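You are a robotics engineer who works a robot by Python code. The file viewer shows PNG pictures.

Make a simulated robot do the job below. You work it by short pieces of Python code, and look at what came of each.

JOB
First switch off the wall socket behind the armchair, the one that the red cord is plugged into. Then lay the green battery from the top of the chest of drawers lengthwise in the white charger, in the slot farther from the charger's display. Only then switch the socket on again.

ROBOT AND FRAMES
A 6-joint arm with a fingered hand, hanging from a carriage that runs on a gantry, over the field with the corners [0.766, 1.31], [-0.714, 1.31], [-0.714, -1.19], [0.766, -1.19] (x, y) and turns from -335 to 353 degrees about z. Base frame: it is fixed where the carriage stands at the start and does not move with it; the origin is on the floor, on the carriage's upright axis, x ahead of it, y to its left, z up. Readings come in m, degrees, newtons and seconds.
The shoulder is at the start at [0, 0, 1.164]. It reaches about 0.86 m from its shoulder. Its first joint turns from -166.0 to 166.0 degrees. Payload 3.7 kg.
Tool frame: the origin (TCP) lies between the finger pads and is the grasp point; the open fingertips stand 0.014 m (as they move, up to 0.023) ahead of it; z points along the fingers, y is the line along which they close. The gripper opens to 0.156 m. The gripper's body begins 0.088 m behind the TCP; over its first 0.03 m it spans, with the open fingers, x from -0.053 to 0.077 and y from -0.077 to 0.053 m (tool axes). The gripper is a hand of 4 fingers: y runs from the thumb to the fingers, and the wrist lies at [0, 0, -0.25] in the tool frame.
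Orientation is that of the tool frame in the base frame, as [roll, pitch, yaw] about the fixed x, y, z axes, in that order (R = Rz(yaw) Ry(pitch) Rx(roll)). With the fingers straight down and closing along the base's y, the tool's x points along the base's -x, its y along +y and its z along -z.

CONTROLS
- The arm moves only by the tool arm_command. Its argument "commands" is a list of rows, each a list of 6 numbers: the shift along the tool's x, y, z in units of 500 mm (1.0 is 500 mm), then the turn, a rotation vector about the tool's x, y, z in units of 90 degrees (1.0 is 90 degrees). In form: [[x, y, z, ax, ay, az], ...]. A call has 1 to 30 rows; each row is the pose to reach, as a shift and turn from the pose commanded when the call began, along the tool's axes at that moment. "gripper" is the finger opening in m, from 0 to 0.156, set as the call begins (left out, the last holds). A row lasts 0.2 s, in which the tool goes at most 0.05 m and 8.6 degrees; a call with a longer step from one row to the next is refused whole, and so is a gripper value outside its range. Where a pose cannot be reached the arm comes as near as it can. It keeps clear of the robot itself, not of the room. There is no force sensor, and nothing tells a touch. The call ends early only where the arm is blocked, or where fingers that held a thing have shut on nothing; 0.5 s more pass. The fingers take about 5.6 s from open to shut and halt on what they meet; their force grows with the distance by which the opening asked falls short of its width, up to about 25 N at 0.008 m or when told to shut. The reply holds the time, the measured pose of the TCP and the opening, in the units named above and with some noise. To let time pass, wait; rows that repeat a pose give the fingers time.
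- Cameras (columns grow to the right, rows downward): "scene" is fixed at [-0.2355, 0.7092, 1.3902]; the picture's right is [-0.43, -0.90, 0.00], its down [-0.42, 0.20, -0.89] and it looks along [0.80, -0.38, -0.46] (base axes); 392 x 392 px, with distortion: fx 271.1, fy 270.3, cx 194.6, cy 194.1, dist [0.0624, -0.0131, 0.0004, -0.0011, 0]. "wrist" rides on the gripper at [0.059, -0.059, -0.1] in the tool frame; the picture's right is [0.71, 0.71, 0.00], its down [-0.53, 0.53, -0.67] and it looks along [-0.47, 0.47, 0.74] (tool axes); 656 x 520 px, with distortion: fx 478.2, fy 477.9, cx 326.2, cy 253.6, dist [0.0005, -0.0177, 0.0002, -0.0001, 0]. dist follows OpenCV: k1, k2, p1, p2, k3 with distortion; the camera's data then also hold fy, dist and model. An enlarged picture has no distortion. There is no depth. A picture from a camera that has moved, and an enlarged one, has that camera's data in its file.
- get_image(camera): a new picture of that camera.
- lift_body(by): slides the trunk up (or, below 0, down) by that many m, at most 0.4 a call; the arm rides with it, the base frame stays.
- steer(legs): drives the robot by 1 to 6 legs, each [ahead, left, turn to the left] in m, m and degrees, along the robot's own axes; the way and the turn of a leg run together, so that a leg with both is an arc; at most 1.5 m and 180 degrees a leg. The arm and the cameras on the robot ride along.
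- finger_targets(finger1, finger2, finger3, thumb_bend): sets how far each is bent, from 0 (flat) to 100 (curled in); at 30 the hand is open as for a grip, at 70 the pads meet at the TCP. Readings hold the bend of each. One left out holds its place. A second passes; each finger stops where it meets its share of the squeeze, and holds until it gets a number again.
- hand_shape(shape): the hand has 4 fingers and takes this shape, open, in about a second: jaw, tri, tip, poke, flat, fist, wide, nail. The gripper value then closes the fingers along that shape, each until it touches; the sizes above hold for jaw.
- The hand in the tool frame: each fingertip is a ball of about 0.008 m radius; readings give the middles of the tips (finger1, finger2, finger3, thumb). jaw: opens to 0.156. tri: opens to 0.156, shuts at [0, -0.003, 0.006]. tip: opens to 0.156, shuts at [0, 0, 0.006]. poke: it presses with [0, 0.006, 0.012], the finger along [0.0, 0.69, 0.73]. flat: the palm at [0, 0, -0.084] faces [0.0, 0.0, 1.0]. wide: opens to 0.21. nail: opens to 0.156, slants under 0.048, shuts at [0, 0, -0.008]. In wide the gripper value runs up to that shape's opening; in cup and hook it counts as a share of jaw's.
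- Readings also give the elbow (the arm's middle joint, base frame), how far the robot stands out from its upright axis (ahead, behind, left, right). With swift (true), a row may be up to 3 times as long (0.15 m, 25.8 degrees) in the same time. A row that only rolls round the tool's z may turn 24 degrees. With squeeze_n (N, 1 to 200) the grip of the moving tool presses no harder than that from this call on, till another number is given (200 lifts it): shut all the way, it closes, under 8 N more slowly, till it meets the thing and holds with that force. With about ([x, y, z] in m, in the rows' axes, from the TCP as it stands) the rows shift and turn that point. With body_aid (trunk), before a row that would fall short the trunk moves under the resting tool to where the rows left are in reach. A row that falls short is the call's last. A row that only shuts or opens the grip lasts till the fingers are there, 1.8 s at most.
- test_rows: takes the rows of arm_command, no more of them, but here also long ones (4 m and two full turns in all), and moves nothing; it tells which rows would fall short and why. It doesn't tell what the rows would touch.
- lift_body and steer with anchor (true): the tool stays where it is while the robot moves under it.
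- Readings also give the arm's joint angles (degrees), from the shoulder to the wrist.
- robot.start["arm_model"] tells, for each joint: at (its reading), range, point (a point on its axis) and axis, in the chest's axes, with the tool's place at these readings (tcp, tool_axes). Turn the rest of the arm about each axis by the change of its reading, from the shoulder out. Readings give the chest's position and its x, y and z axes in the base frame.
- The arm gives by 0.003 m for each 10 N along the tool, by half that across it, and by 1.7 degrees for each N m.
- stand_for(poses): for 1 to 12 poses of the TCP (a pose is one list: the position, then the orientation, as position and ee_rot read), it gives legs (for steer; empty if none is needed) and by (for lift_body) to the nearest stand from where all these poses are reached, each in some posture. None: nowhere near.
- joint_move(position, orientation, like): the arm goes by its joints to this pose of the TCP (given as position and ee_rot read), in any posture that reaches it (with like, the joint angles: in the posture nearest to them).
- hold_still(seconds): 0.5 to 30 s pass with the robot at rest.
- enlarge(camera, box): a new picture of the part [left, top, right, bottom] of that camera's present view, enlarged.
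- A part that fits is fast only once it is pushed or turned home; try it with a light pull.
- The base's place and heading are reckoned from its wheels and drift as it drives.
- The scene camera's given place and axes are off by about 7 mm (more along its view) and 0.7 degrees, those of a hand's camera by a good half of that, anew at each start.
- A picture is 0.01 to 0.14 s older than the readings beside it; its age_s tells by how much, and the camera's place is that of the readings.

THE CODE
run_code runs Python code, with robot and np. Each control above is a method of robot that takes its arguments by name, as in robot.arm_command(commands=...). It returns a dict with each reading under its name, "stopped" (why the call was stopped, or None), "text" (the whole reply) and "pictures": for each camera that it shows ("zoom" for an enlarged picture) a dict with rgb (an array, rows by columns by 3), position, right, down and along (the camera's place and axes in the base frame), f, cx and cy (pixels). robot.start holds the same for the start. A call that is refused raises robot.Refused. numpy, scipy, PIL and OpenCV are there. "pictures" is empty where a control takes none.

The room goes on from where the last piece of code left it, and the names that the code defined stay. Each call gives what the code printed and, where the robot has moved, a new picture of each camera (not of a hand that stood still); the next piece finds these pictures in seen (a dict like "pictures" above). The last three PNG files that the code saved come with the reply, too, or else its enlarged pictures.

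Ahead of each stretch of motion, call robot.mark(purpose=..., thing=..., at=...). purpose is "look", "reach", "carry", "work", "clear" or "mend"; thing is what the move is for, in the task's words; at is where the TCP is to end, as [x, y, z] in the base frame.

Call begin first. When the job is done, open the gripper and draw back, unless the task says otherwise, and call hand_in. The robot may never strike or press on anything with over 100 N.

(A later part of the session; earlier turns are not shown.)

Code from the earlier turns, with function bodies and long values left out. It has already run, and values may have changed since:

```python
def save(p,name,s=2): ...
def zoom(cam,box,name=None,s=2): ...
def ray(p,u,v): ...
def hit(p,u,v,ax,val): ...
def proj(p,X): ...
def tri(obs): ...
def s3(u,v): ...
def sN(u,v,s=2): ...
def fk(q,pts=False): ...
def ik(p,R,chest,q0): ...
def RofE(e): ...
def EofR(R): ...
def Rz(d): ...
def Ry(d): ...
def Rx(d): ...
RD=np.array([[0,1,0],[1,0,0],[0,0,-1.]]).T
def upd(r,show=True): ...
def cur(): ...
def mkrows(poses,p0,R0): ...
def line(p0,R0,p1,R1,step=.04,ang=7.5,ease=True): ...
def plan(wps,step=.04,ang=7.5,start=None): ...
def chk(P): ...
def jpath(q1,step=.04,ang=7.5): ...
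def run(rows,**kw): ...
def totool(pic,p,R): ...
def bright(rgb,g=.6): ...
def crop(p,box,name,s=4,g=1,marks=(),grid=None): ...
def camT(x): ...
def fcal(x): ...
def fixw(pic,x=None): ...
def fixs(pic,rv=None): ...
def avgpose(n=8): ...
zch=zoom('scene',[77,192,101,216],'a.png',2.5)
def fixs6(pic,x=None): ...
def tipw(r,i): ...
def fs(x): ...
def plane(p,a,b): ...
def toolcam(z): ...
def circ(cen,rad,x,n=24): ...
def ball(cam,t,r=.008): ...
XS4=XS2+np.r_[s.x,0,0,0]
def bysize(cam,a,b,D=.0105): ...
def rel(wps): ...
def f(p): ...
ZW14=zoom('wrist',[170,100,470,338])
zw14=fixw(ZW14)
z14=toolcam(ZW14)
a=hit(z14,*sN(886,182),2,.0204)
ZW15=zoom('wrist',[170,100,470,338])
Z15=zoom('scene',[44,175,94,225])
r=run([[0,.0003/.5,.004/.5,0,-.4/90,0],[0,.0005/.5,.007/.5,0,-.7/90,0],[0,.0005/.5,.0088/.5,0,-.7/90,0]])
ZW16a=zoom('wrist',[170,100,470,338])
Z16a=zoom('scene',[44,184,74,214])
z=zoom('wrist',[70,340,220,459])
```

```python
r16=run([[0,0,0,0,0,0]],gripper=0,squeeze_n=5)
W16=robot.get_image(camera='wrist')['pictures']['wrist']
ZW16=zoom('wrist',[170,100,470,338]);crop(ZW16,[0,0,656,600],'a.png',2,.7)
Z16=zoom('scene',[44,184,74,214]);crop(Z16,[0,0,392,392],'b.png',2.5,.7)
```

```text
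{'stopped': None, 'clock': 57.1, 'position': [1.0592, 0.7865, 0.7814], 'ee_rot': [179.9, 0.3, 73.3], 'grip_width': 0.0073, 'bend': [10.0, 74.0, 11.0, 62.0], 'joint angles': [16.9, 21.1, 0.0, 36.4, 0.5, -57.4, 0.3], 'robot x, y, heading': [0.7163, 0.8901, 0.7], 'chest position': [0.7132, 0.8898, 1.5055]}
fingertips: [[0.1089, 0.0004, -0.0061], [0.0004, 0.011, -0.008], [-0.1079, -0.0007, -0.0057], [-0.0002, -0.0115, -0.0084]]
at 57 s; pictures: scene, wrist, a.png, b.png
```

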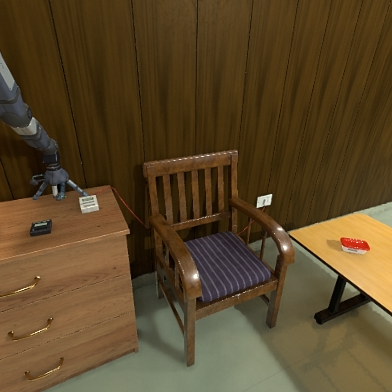

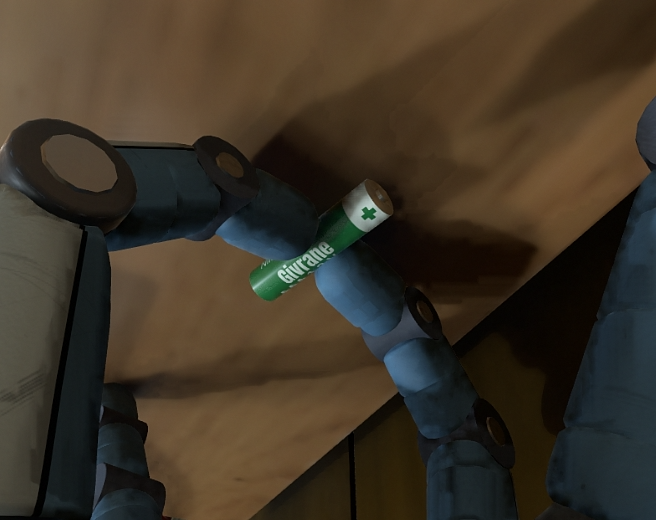

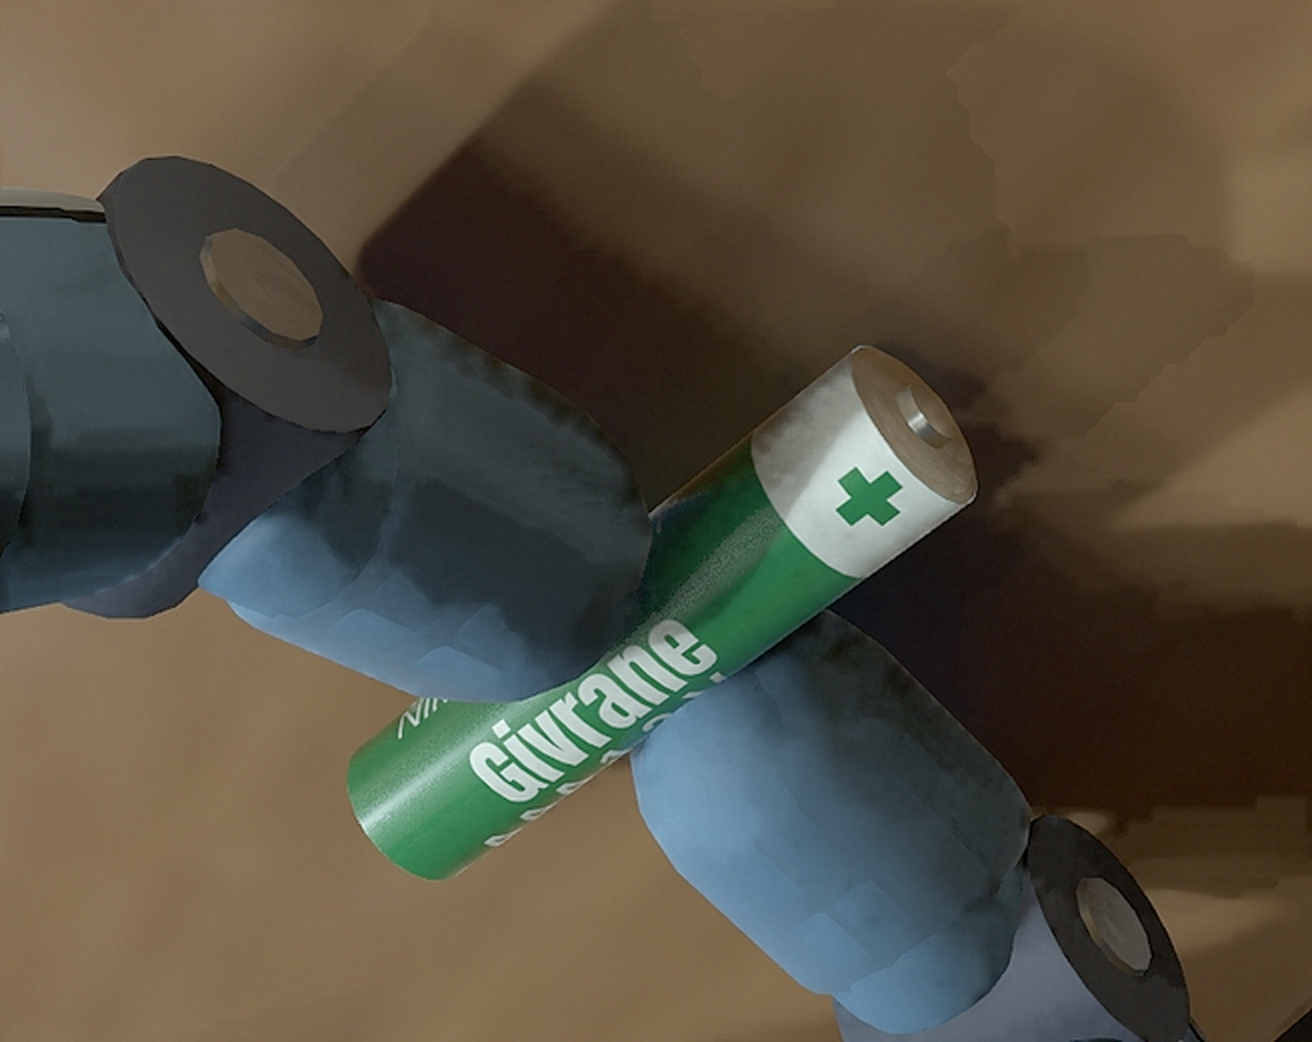

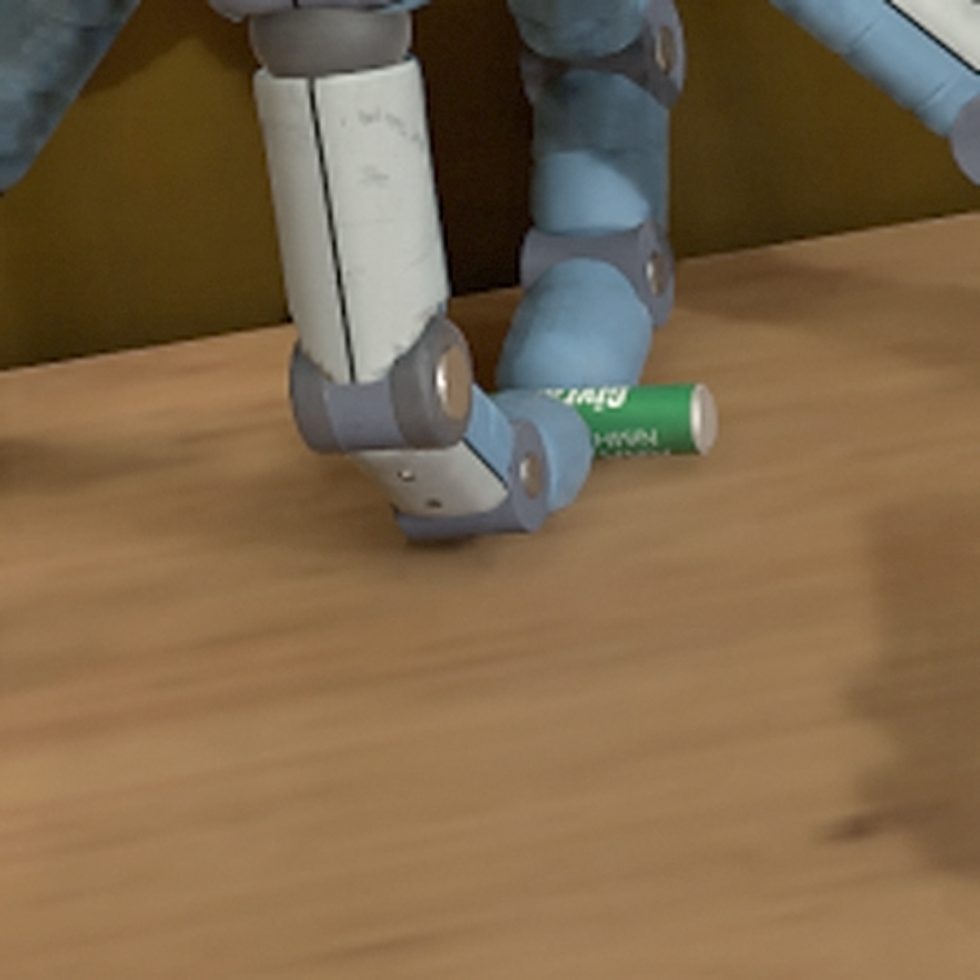

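```python
robot.mark(purpose='carry',thing='green battery',at=[1.058,.786,.80])
r17=run(rel([[0,0,.005],[0,0,.013],[0,0,.021]]))
W17=robot.get_image(camera='wrist')['pictures']['wrist']
ZW17=zoom('wrist',[170,100,470,338]);crop(ZW17,[0,0,656,600],'a.png',2,.7)
Z17=zoom('scene',[44,178,74,208]);crop(Z17,[0,0,392,392],'b.png',2.5,.7)
```

```text
{'stopped': None, 'clock': 58.2, 'position': [1.0585, 0.7863, 0.8009], 'ee_rot': [179.9, 0.7, 73.2], 'grip_width': 0.0069, 'bend': [14.0, 74.0, 23.0, 62.0], 'joint angles': [16.6, 17.0, 0.0, 48.5, 1.4, -65.4, -0.3], 'robot x, y, heading': [0.7163, 0.8901, 0.7], 'chest position': [0.7132, 0.8898, 1.5055]}
fingertips: [[0.103, -0.0006, -0.0021], [0.0004, 0.011, -0.008], [-0.0935, -0.0007, 0.0028], [-0.0002, -0.0115, -0.0084]]
at 58 s; pictures: scene, wrist, a.png, b.png
```

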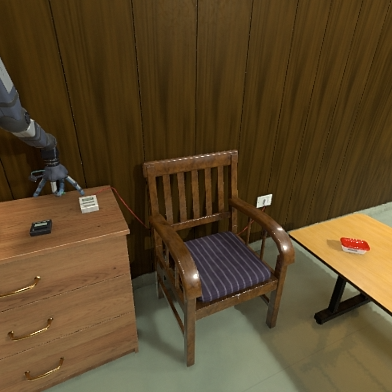

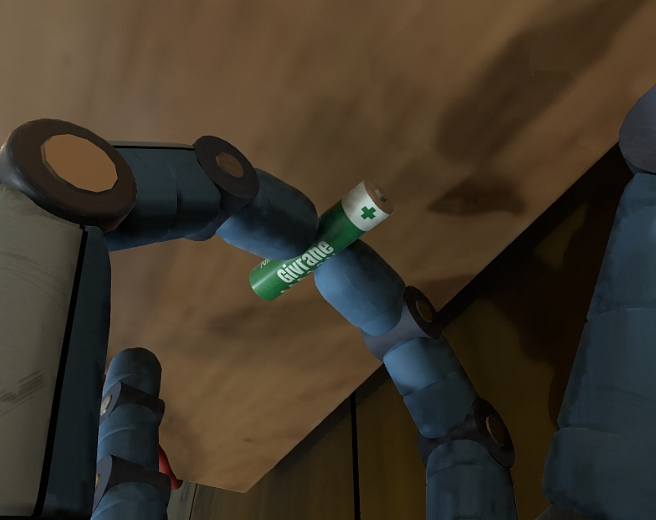

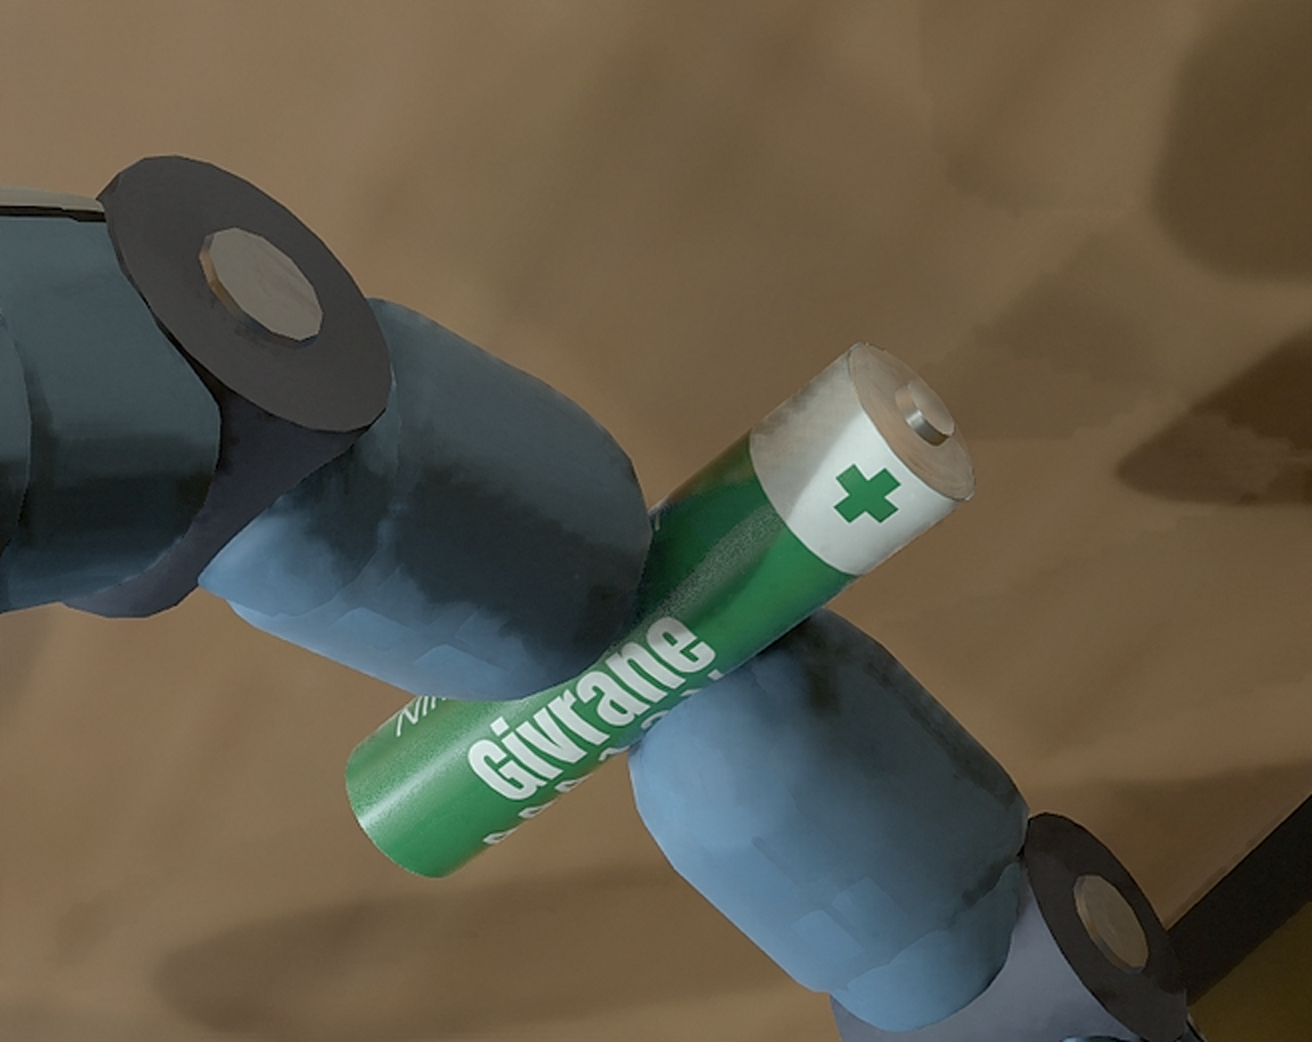

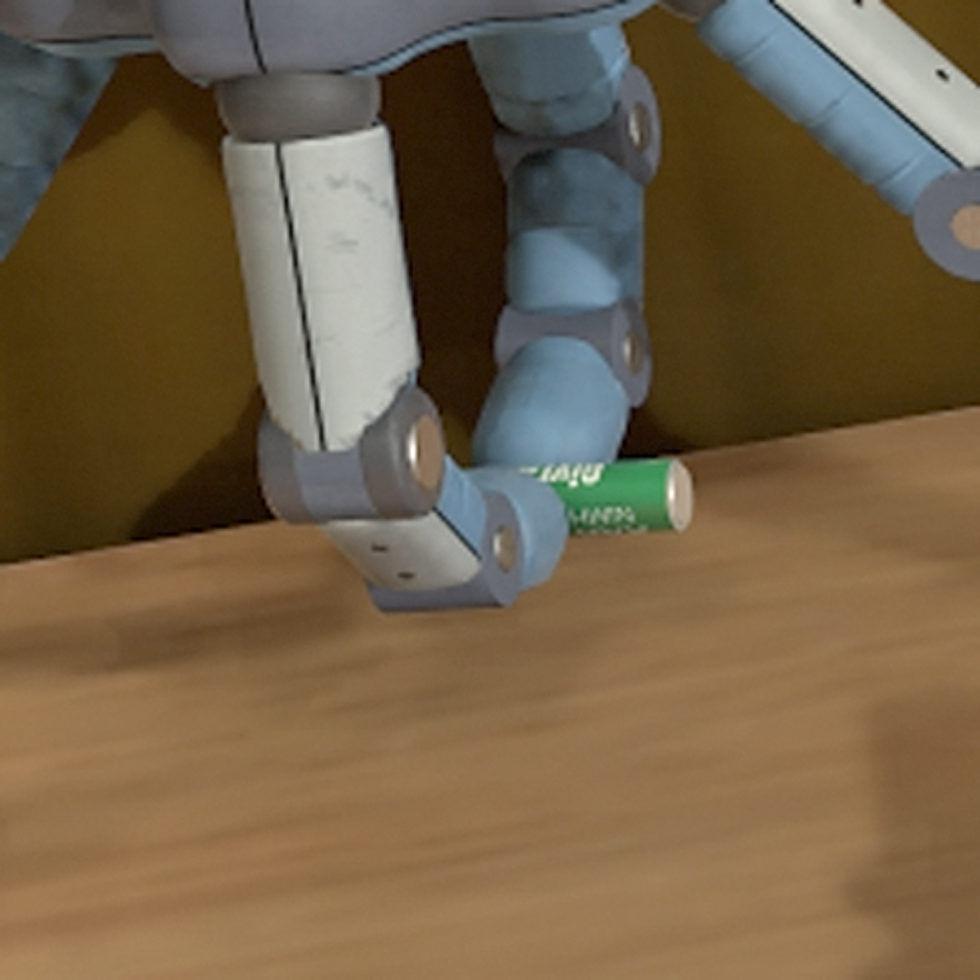

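```python
zc_=fixs6(zch,XS4)
A=hit(zc_,*sN(215,871,2.5),2,.78);Bq=hit(zc_,*sN(880,736,2.5),2,.78);print('front bottom',A,Bq)
print('front top',hit(zc_,*sN(180,682,2.5),0,A[0]+.001),hit(zc_,*sN(848,550,2.5),0,Bq[0]+.001))
for Z in (.805,.807): print(Z,'slot near edge',hit(zc_,*sN(275,606,2.5),2,Z),hit(zc_,*sN(727,519,2.5),2,Z),'far edge',hit(zc_,*sN(285,556,2.5),2,Z),hit(zc_,*sN(717,472,2.5),2,Z))
Rp=Rz(-180.5)@RD
p,R=cur();tgt=np.array([.889,.680,.843])
yaw0=r17['ee_rot'][2]-90
N=26;P=[]
wy=np.r_[0,0,0,.3,.6,np.ones(N-7),.7,.35];sy=np.cumsum(wy)/wy.sum()
wp=np.r_[.2,.6,1,1.3,1.4,1.4,1.4,1.3,np.linspace(1.2,.25,N-8)];sp=np.cumsum(wp)/wp.sum()
for i in range(N):
    q=p+(tgt-p)*sp[i];q[2]=min(.848,p[2]+.011*(i+1)) if i<20 else .848-(i-19)/6*.005
    P.append((q,Rz(yaw0+(-180.5-yaw0)*sy[i])@RD))
chk(P);rows=[[float(x) for x in r] for r in mkrows(P,p,R)];print(robot.test_rows(commands=rows)['text'])
print(max((q+Rr@np.array(v))[0] for q,Rr in P for v in ([.125,0,0],[0,.068,0],[.077,-.077,0])))
```

```text
front bottom [0.8703 0.7146 0.78  ] [0.8706 0.6467 0.78  ]
front top [0.8713 0.7142 0.8025] [0.8716 0.6466 0.8025]
0.805 slot near edge [0.8794 0.7036 0.805 ] [0.8793 0.6577 0.805 ] far edge [0.8904 0.7016 0.805 ] [0.8907 0.6573 0.805 ]
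0.807 slot near edge [0.8755 0.7037 0.807 ] [0.8754 0.6579 0.807 ] far edge [0.8865 0.7016 0.807 ] [0.8868 0.6575 0.807 ]
[1.0569 0.7853 0.8119] [ 17.  15.   0.  55.   0. -70.  -0.] 0.0
[1.0522 0.7824 0.8229] [ 18.  13.   0.  60.   0. -73.  -1.] 0.0
[1.0444 0.7775 0.8339] [ 19.  11.   0.  66.   0. -77.  -2.] 0.0
[1.0342 0.7711 0.8449] [ 20.   9.   0.  71.   0. -80.  -1.] 0.0
[1.0233 0.7642 0.848 ] [ 22.   7.   0.  74.   0. -81.   2.] 0.0
[1.0123 0.7573 0.848 ] [ 24.   6.   0.  76.   0. -82.   8.] 0.0
[1.0013 0.7505 0.848 ] [ 26.   5.   0.  77.   0. -82.  14.] 0.0
[0.9912 0.7441 0.848 ] [ 28.   3.   0.  79.   0. -82.  20.] 0.0
[0.9818 0.7382 0.848 ] [ 29.   2.   0.  80.   0. -82.  26.] 0.0
[0.9728 0.7326 0.848 ] [ 31.   2.   0.  81.   0. -83.  32.] 0.0
[0.9643 0.7272 0.848 ] [ 33.   1.   0.  82.   0. -83.  38.] 0.0
[0.9562 0.7222 0.848 ] [ 35.   0.   0.  83.   0. -83.  44.] 0.0
[0.9486 0.7174 0.848 ] [ 36.  -0.   0.  83.   0. -83.  50.] 0.0
[0.9414 0.7128 0.848 ] [ 38.  -1.   0.  84.   0. -83.  56.] 0.0
[0.9346 0.7086 0.848 ] [ 39.  -1.   0.  84.   0. -83.  63.] 0.0
[0.9283 0.7046 0.848 ] [ 41.  -2.   0.  85.   0. -83.  69.] 0.0
[0.9224 0.7009 0.848 ] [ 42.  -2.   0.  85.   0. -83.  76.] 0.0
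[0.9169 0.6975 0.848 ] [ 43.  -2.   0.  86.   0. -83.  82.] 0.0
[0.9119 0.6944 0.848 ] [ 45.  -3.   0.  86.   0. -83.  89.] 0.0
[0.9073 0.6915 0.848 ] [ 46.  -3.   0.  86.   0. -83.  95.] 0.0
[0.9032 0.6889 0.8472] [ 47.  -3.   0.  86.   0. -83. 102.] 0.0
[0.8995 0.6866 0.8463] [ 47.  -3.   0.  86.   0. -83. 109.] 0.0
[0.8962 0.6845 0.8455] [ 48.  -3.   0.  86.   0. -83. 116.] 0.0
[0.8934 0.6827 0.8447] [ 49.  -3.   0.  86.   0. -82. 123.] 0.0
[0.891  0.6812 0.8438] [ 50.  -3.   0.  86.   0. -82. 128.] 0.0
[0.889 0.68  0.843] [ 50.  -3.   0.  85.   0. -82. 130.] 0.0
every row is in reach
fingertips at the last pose, as now bent (base frame): [[0.888, 0.577, 0.844], [0.878, 0.68, 0.85], [0.89, 0.774, 0.839], [0.9, 0.68, 0.85]]
1.1220319059707486
at 58 s; pictures: scene, wrist
```

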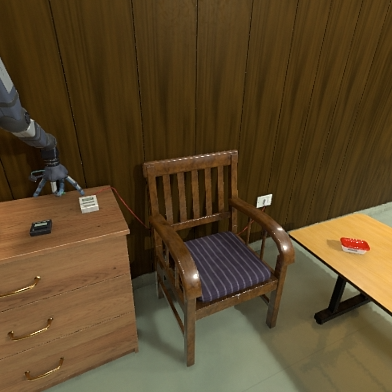

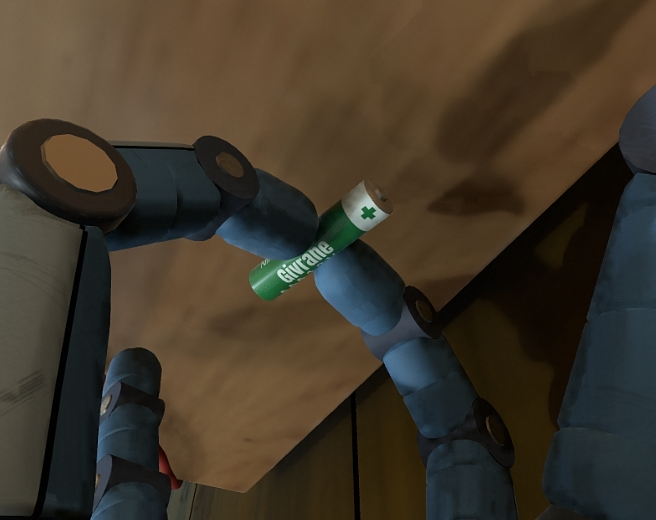

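```python
robot.mark(purpose='carry',thing='green battery',at=[.889,.680,.843])
r18=run(rows)
W18=robot.get_image(camera='wrist')['pictures']['wrist']
ZW18=zoom('wrist',[170,70,470,308]);crop(ZW18,[0,0,656,600],'a.png',2,.8)
Z18=zoom('scene',[66,172,111,217]);crop(Z18,[0,0,392,392],'b.png',2.5,.8)
```

```text
{'stopped': None, 'clock': 63.8, 'position': [0.8876, 0.6804, 0.8426], 'ee_rot': [180.0, -0.2, -90.6], 'grip_width': 0.0073, 'bend': [14.0, 74.0, 23.0, 62.0], 'joint angles': [50.4, -3.5, 0.0, 85.2, 0.8, -81.6, 130.1], 'robot x, y, heading': [0.7163, 0.8901, 0.7], 'chest position': [0.7131, 0.8898, 1.5055]}
fingertips: [[0.103, -0.0006, -0.0021], [-0.0005, 0.0095, -0.0078], [-0.0935, -0.0007, 0.0028], [-0.0009, -0.0109, -0.0093]]
at 64 s; pictures: scene, wrist, a.png, b.png
```

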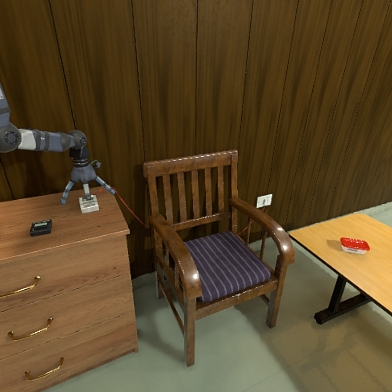

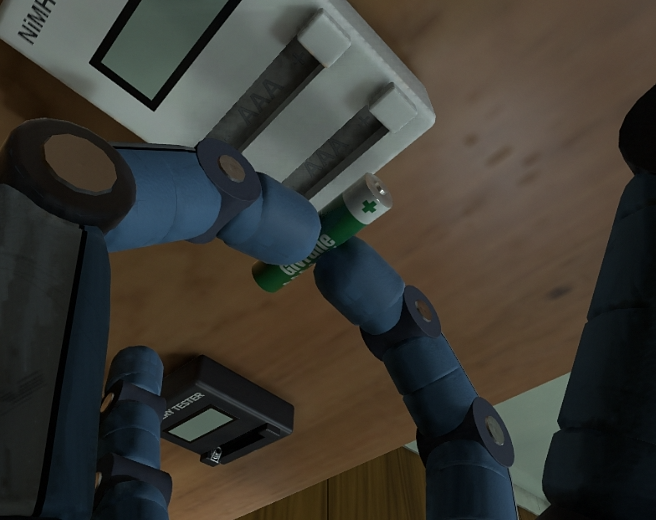

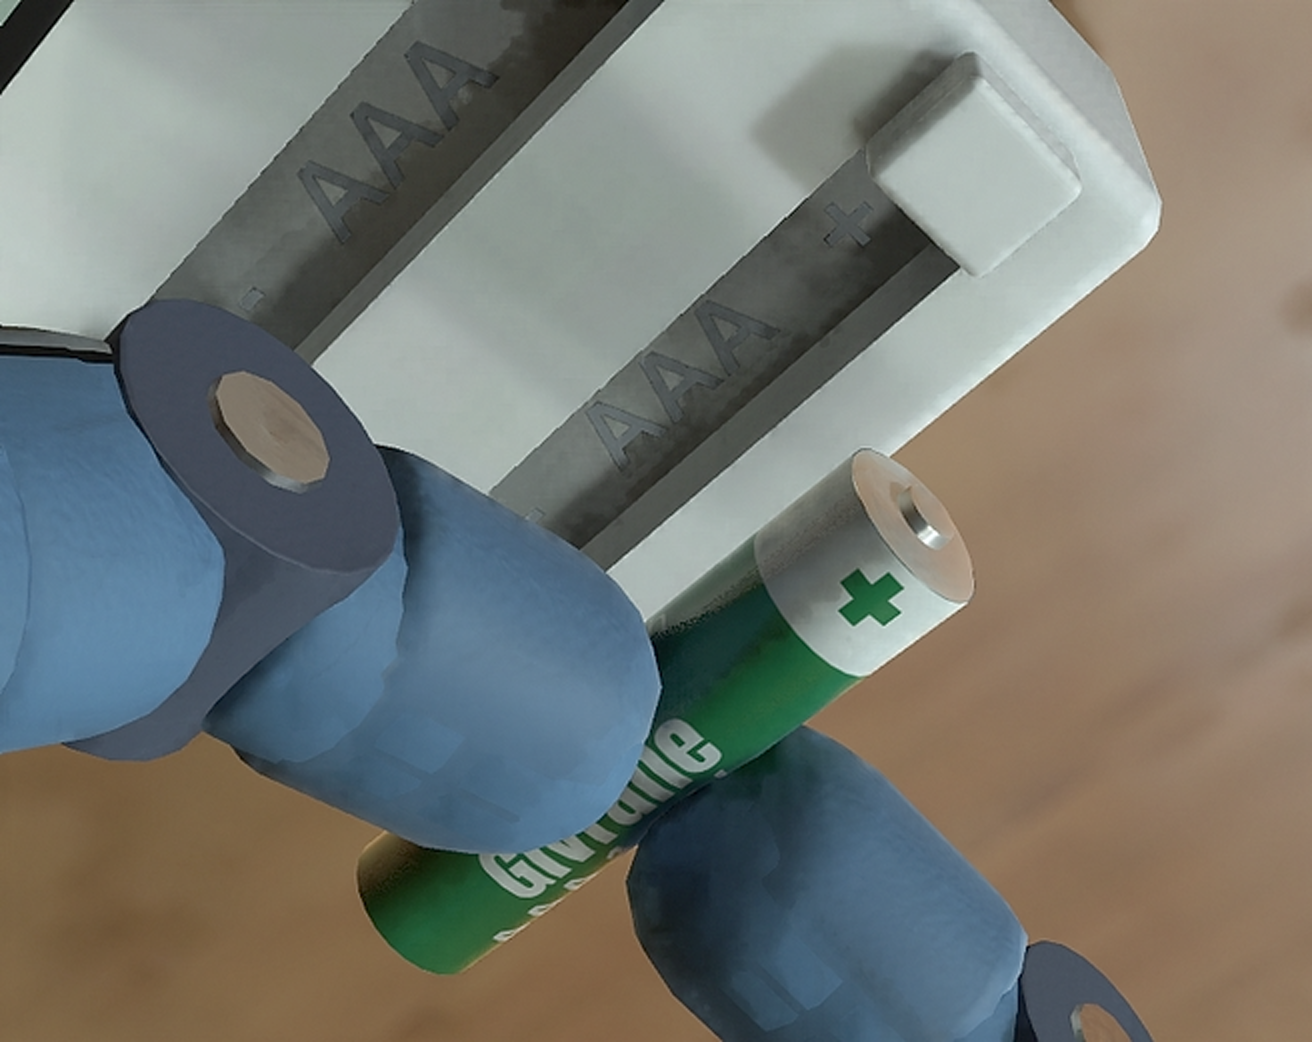

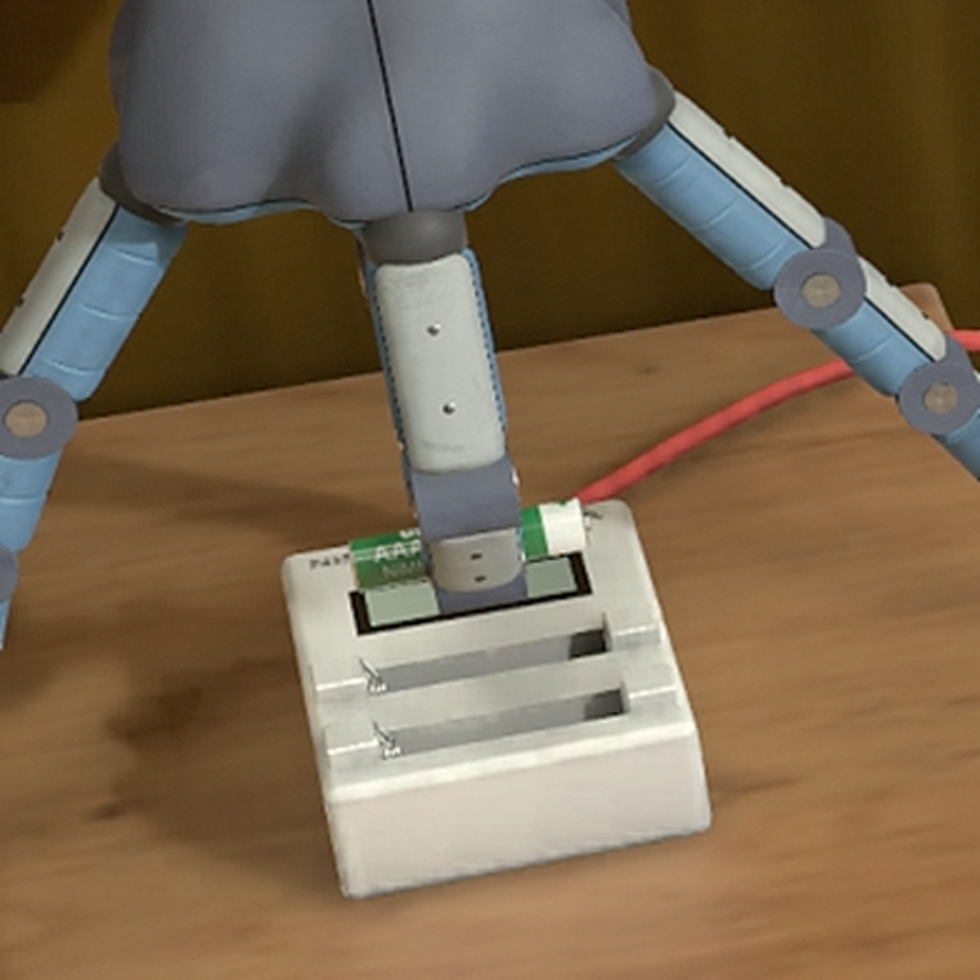

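```python
Z18b=zoom('scene',[78,190,101,213]);k18=crop(Z18b,[0,0,392,392],'a.png',3,1.3)
ZW18b=zoom('wrist',[60,0,460,317]);crop(ZW18b,[0,0,656,600],'b.png',2,.8)
zw18=fixw(ZW18);w18=fixw(W18);p18,R18=zw18['pt'],zw18['Rt'];print(p18,EofR(R18))
s18=fixs6(Z18,XS4);zc_=fixs6(zch,XS4)
for n,o in (('+',[(zw18,*sN(913,526)),(s18,*sN(582,525,2.5))]),('-',[(zw18,*sN(414,907)),(s18,*sN(355,566,2.5))]),
   ('disp1',[(w18,89,63),(zc_,*sN(215,296,2.5))]),('disp2',[(w18,154,111),(zc_,*sN(232,379,2.5))]),
   ('slot front +',[(zw18,*sN(966,260)),(zc_,*sN(727,519,2.5))]),('slot back +',[(zw18,*sN(866,149)),(zc_,*sN(717,472,2.5))])):
    X,e=tri(o);print(n,X,np.round(e,4),R18.T@(X-p18))
```

```text
[0.8885 0.6805 0.8421] [-179.974    -0.1764  -90.4989]
+ [0.8873 0.6597 0.8438] [0.0003 0.0003] [ 0.0208  0.001  -0.0016]
- [0.8882 0.7021 0.8437] [0.0007 0.0007] [-0.0215  0.0005 -0.0017]
disp1 [0.9558 0.7031 0.8055] [0.0004 0.0004] [-0.0233 -0.0671  0.0365]
disp2 [0.9351 0.7033 0.8052] [0.0004 0.0004] [-0.0233 -0.0464  0.0369]
slot front + [0.8794 0.6577 0.805 ] [0. 0.] [0.0227 0.0089 0.0372]
slot back + [0.8906 0.6572 0.805 ] [0.0001 0.0001] [ 0.0231 -0.0023  0.0371]
at 64 s; pictures: a.png, b.png
```

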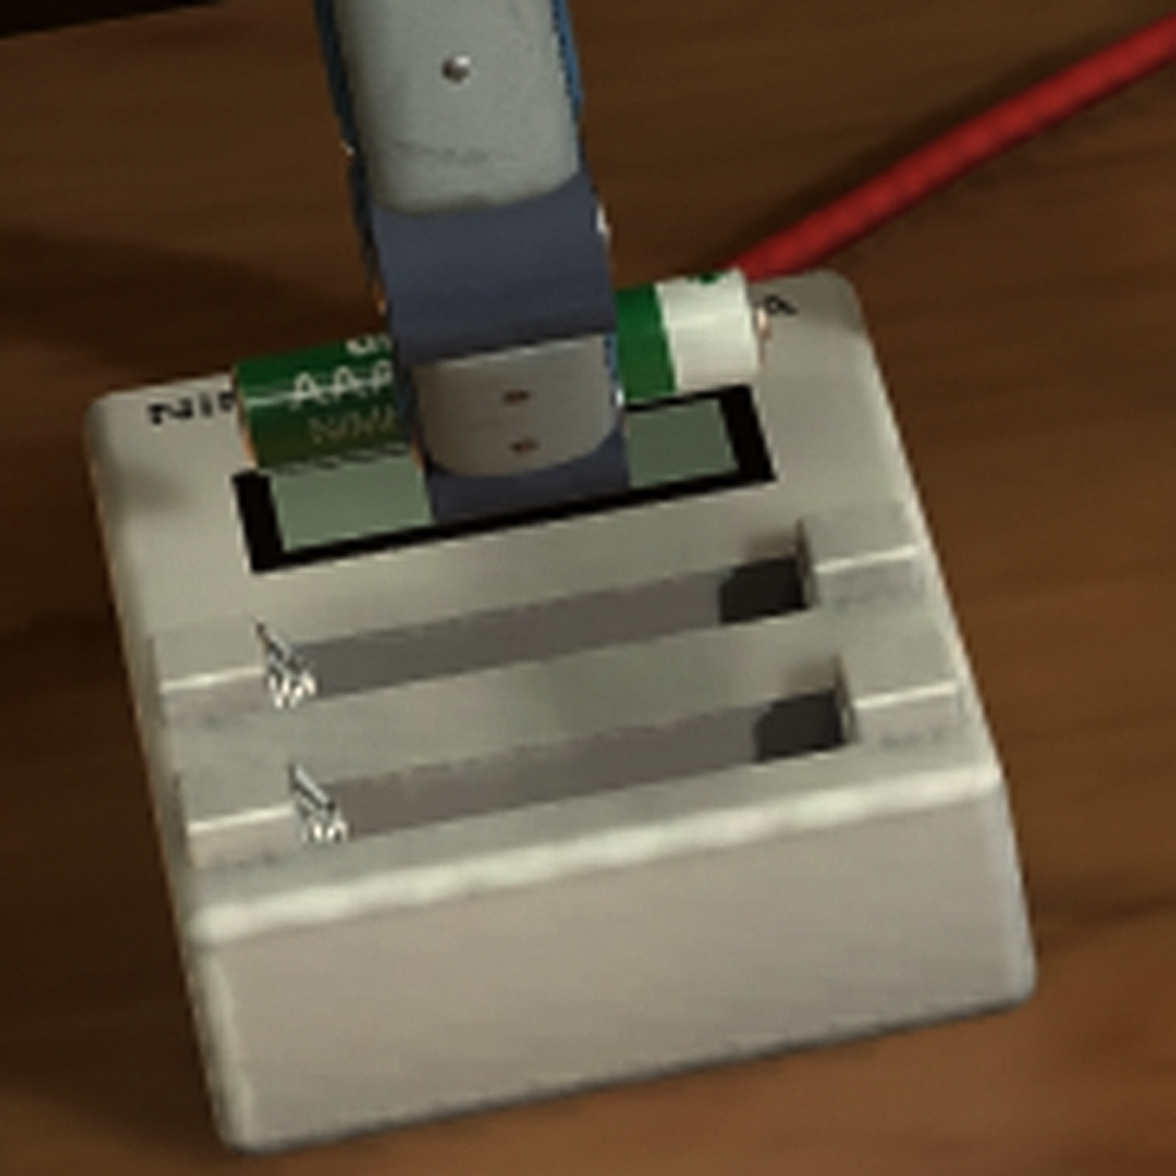

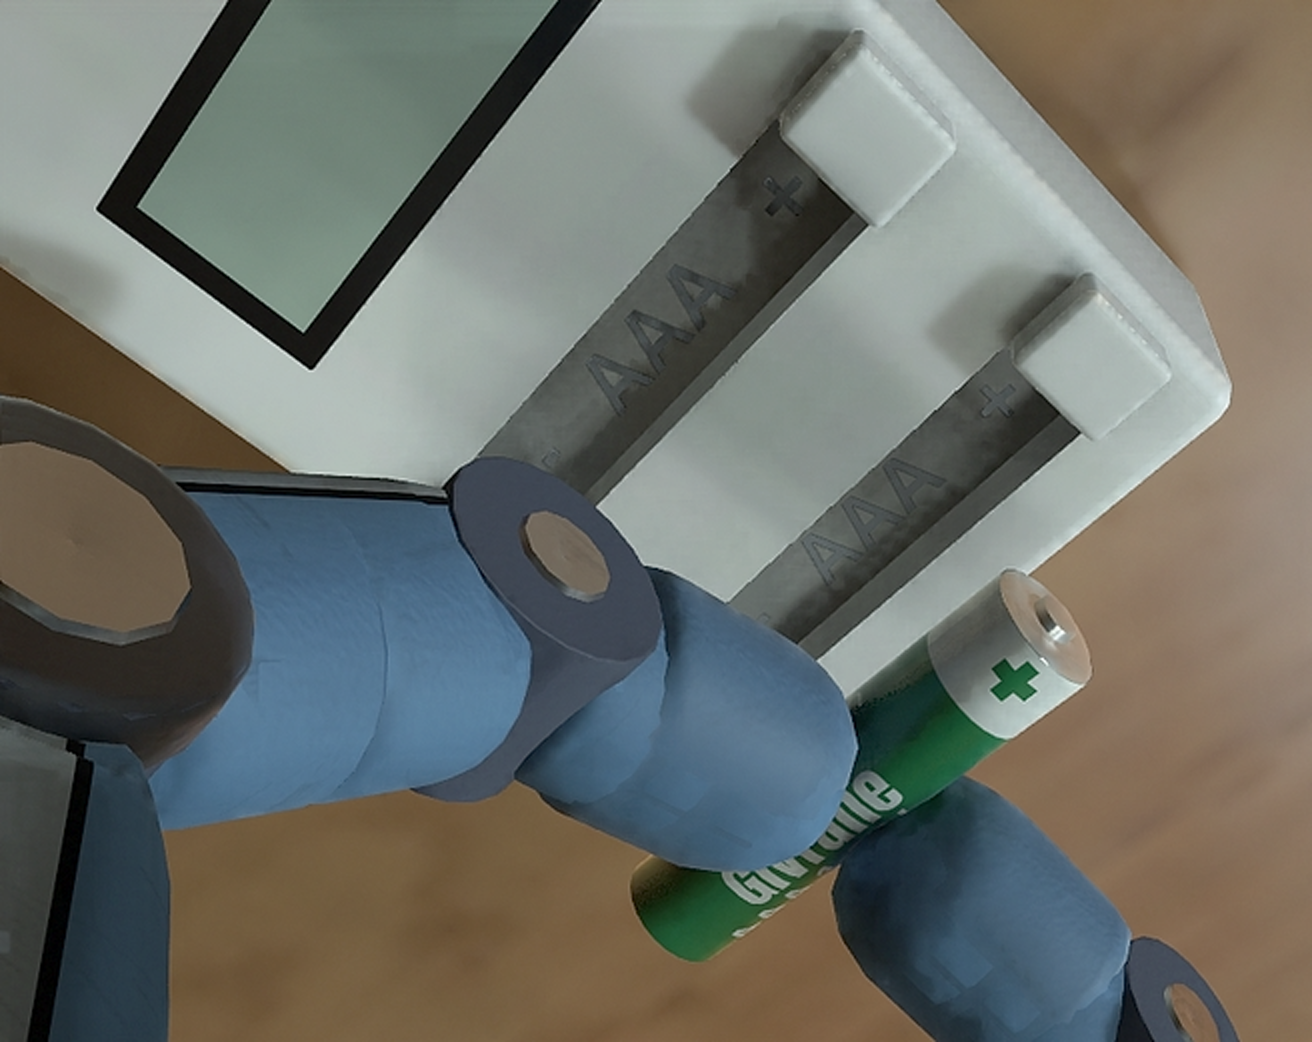

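```python
def hdg(a,b): return round(float(np.degrees(np.arctan2((a-b)[1],(a-b)[0]))),2)
zb18=fixw(ZW18b);sb=fixs6(Z18b,XS4)
print('slot',hdg(hit(zw18,*sN(492,495),2,.805),hit(zw18,*sN(862,152),2,.805)),hdg(hit(zw18,*sN(607,570),2,.805),hit(zw18,*sN(957,268),2,.805)),hdg(hit(zb18,*sN(311,370),2,.805),hit(zb18,*sN(600,0),2,.805)),hdg(hit(zb18,*sN(598,505),2,.805),hit(zb18,*sN(866,224),2,.805)))
print('edges',hit(zw18,*sN(492,495),2,.805),hit(zw18,*sN(862,152),2,.805),hit(zw18,*sN(607,570),2,.805),hit(zw18,*sN(957,268),2,.805))
bp=tri([(zw18,*sN(913,526)),(sb,*k18(752,324))]);bm=tri([(zw18,*sN(416,906)),(sb,*k18(246,417))]);print(bp,bm,hdg(bm[0],bp[0]))
print('batt edges',hdg(hit(zw18,*sN(385,831),2,.8438),hit(zw18,*sN(856,453),2,.8438)),hdg(hit(zw18,*sN(470,966),2,.8438),hit(zw18,*sN(968,601),2,.8438)))
print('ends scene: batt',hit(sb,*k18(242,417),0,.8877),hit(sb,*k18(766,322),0,.8877),'slot',hit(sb,*k18(298,808),0,.8794),hit(sb,*k18(851,707),0,.8794),'spring',hit(sb,*k18(347,830),0,.885),'plate',hit(sb,*k18(843,715),0,.885))
```

```text
slot 90.22 90.13 90.0 90.45
edges [0.8905 0.6963 0.805 ] [0.8906 0.6575 0.805 ] [0.8793 0.6953 0.805 ] [0.8794 0.6586 0.805 ]
(array([0.8874, 0.6596, 0.8439]), [np.float64(0.00044728137368803316), np.float64(0.00044728137368796057)]) (array([0.8881, 0.702 , 0.8437]), [np.float64(0.0006457155854967288), np.float64(0.000645715585496786)]) 89.03
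batt edges 89.02 88.99
ends scene: batt [0.8877 0.7018 0.8435] [0.8877 0.6579 0.8435] slot [0.8794 0.7037 0.8089] [0.8794 0.657  0.8084] spring [0.885  0.7001 0.803 ] plate [0.885  0.6576 0.8049]
at 64 s; pictures: none, as the robot has not moved
```

```python
robot.mark(purpose='carry',thing='green battery',at=[.8858,.6808,.8085])
r19=run(rel([[-.0015,.0002,-.010,0,0,.6],[-.0027,.0003,-.021,0,0,1.15],[-.0027,.0003,-.029,0,0,1.15],[-.0027,.0003,-.0335,0,0,1.15]]))
ZW19=zoom('wrist',[170,100,470,338]);Z19=zoom('scene',[78,192,101,215])
crop(ZW19,[0,0,656,600],'a.png',2,.8);k19=crop(Z19,[0,0,392,392],'b.png',3,1.1)
```

```text
{'stopped': None, 'clock': 64.9, 'position': [0.8862, 0.6797, 0.8078], 'ee_rot': [180.0, -0.1, -89.2], 'grip_width': 0.0063, 'bend': [14.0, 74.0, 23.0, 62.0], 'joint angles': [50.7, -1.5, 0.0, 75.5, 0.4, -73.9, 128.9], 'robot x, y, heading': [0.7163, 0.8901, 0.7], 'chest position': [0.7131, 0.8896, 1.5055]}
fingertips: [[0.103, -0.0006, -0.0021], [-0.0005, 0.0095, -0.0078], [-0.0935, -0.0007, 0.0028], [-0.0009, -0.0109, -0.0093]]
at 65 s; pictures: scene, wrist, a.png, b.png
```

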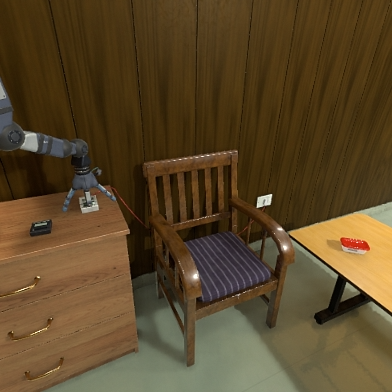

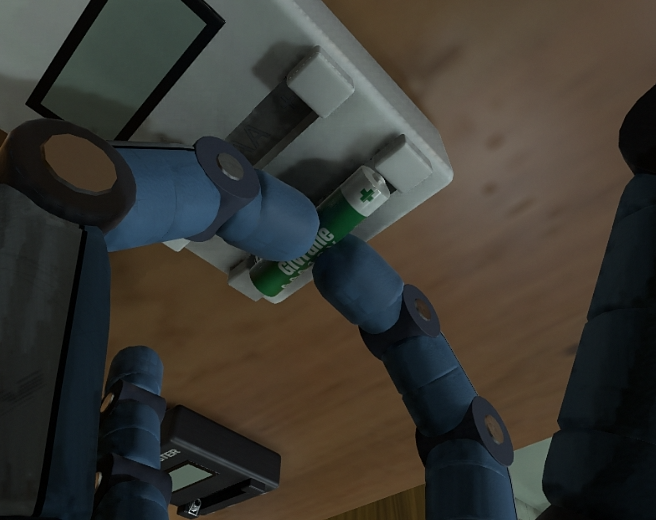

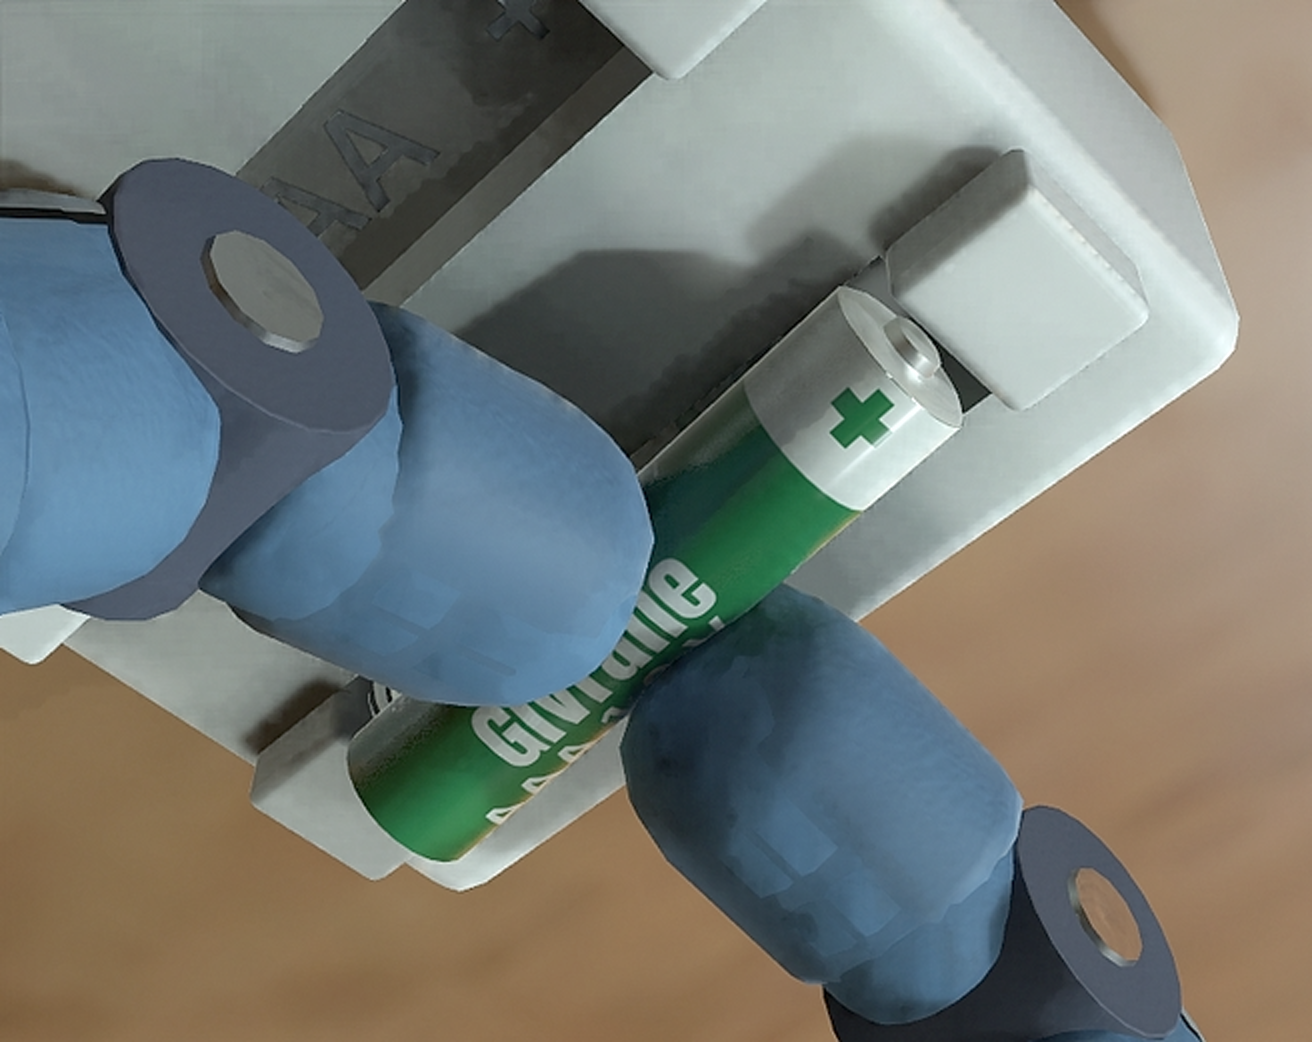

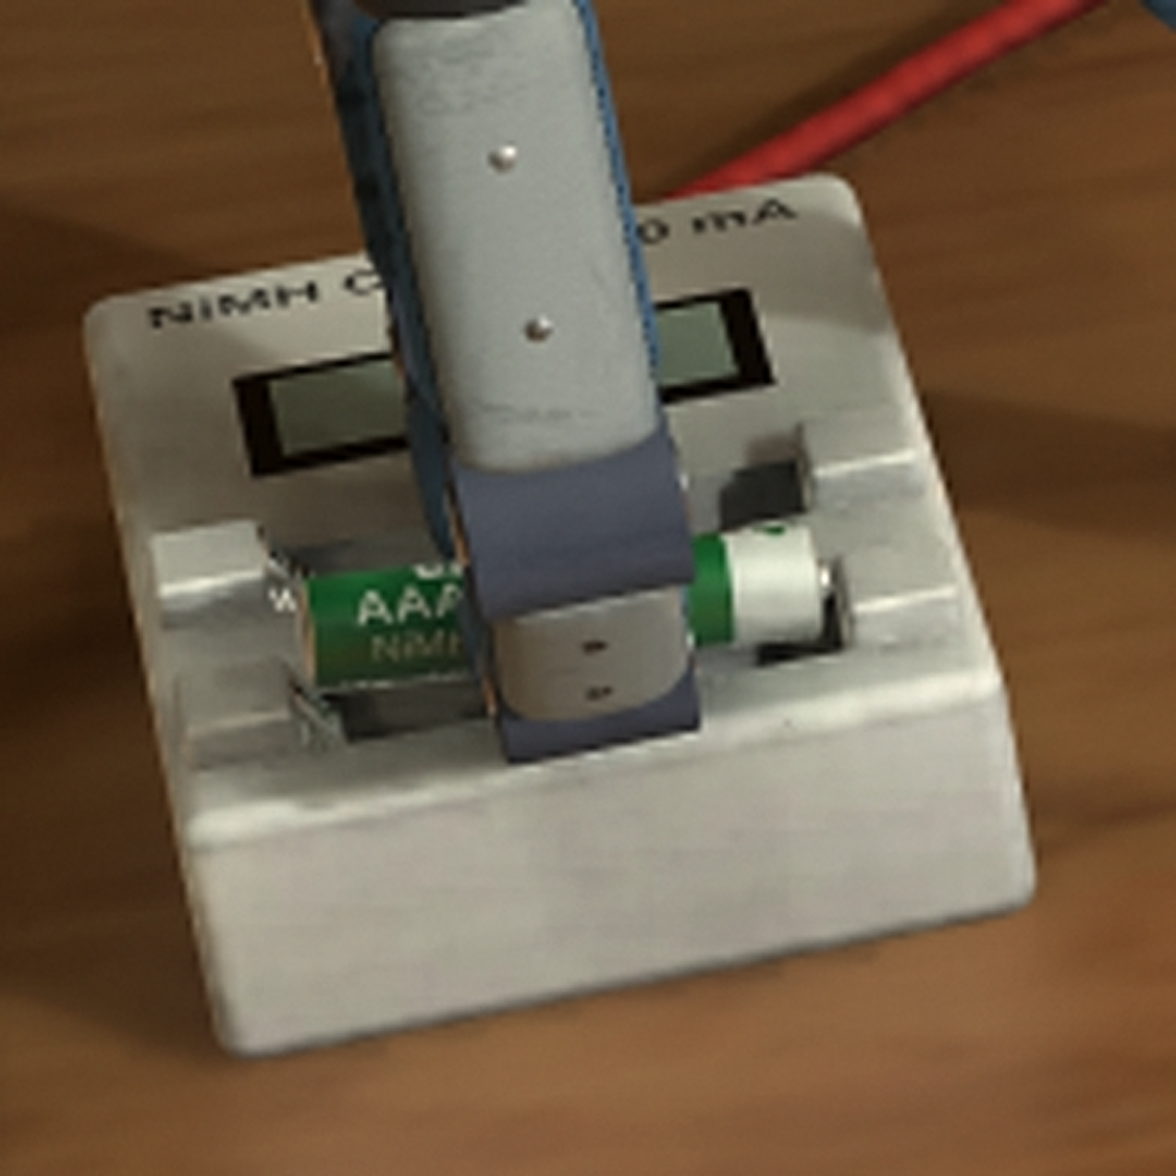

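```python
zw19=fixw(ZW19);s19=fixs6(Z19,XS4);print(zw19['pt'])
print('+',tri([(zw19,*sN(901,357)),(s19,*k19(818,581))]),'-',tri([(zw19,*sN(405,797)),(s19,*k19(311,634))]))
print('slot',tri([(zw19,*sN(1000,386)),(zc_,*sN(727,519,2.5))]),tri([(zw19,*sN(885,254)),(zc_,*sN(717,472,2.5))]))
```

```text
[0.886  0.6807 0.8072]
+ (array([0.8872, 0.6592, 0.8081]), [np.float64(0.00023239438205891112), np.float64(0.00023239438205860835)]) - (array([0.8866, 0.7015, 0.8127]), [np.float64(0.00021289823723737365), np.float64(0.00021289823723729434)])
slot (array([0.8798, 0.6578, 0.8048]), [np.float64(8.05422630435139e-05), np.float64(8.054226304336789e-05)]) (array([0.8911, 0.6571, 0.8047]), [np.float64(0.00018036389749248976), np.float64(0.00018036389749280925)])
at 65 s; pictures: none, as the robot has not moved
```

```python
def stack(cam,box,n=6):
    L=[zoom(cam,box) for i in range(n)];d=dict(L[0]);d['rgb']=np.mean([l['rgb'] for l in L],0).astype(np.uint8);return d
za=zoom('wrist',[215,230,315,309]);crop(za,[0,0,656,600],'a.png',1.5,.7)
zb2=stack('scene',[80,200,90,210]);kb=crop(zb2,[0,0,392,392],'b.png',2.5,.8)
zc3=zoom('wrist',[160,470,223,520]);crop(zc3,[0,0,656,600],'c.png',1.5,.6)
```

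```text
at 65 s; pictures: a.png, b.png, c.png
```

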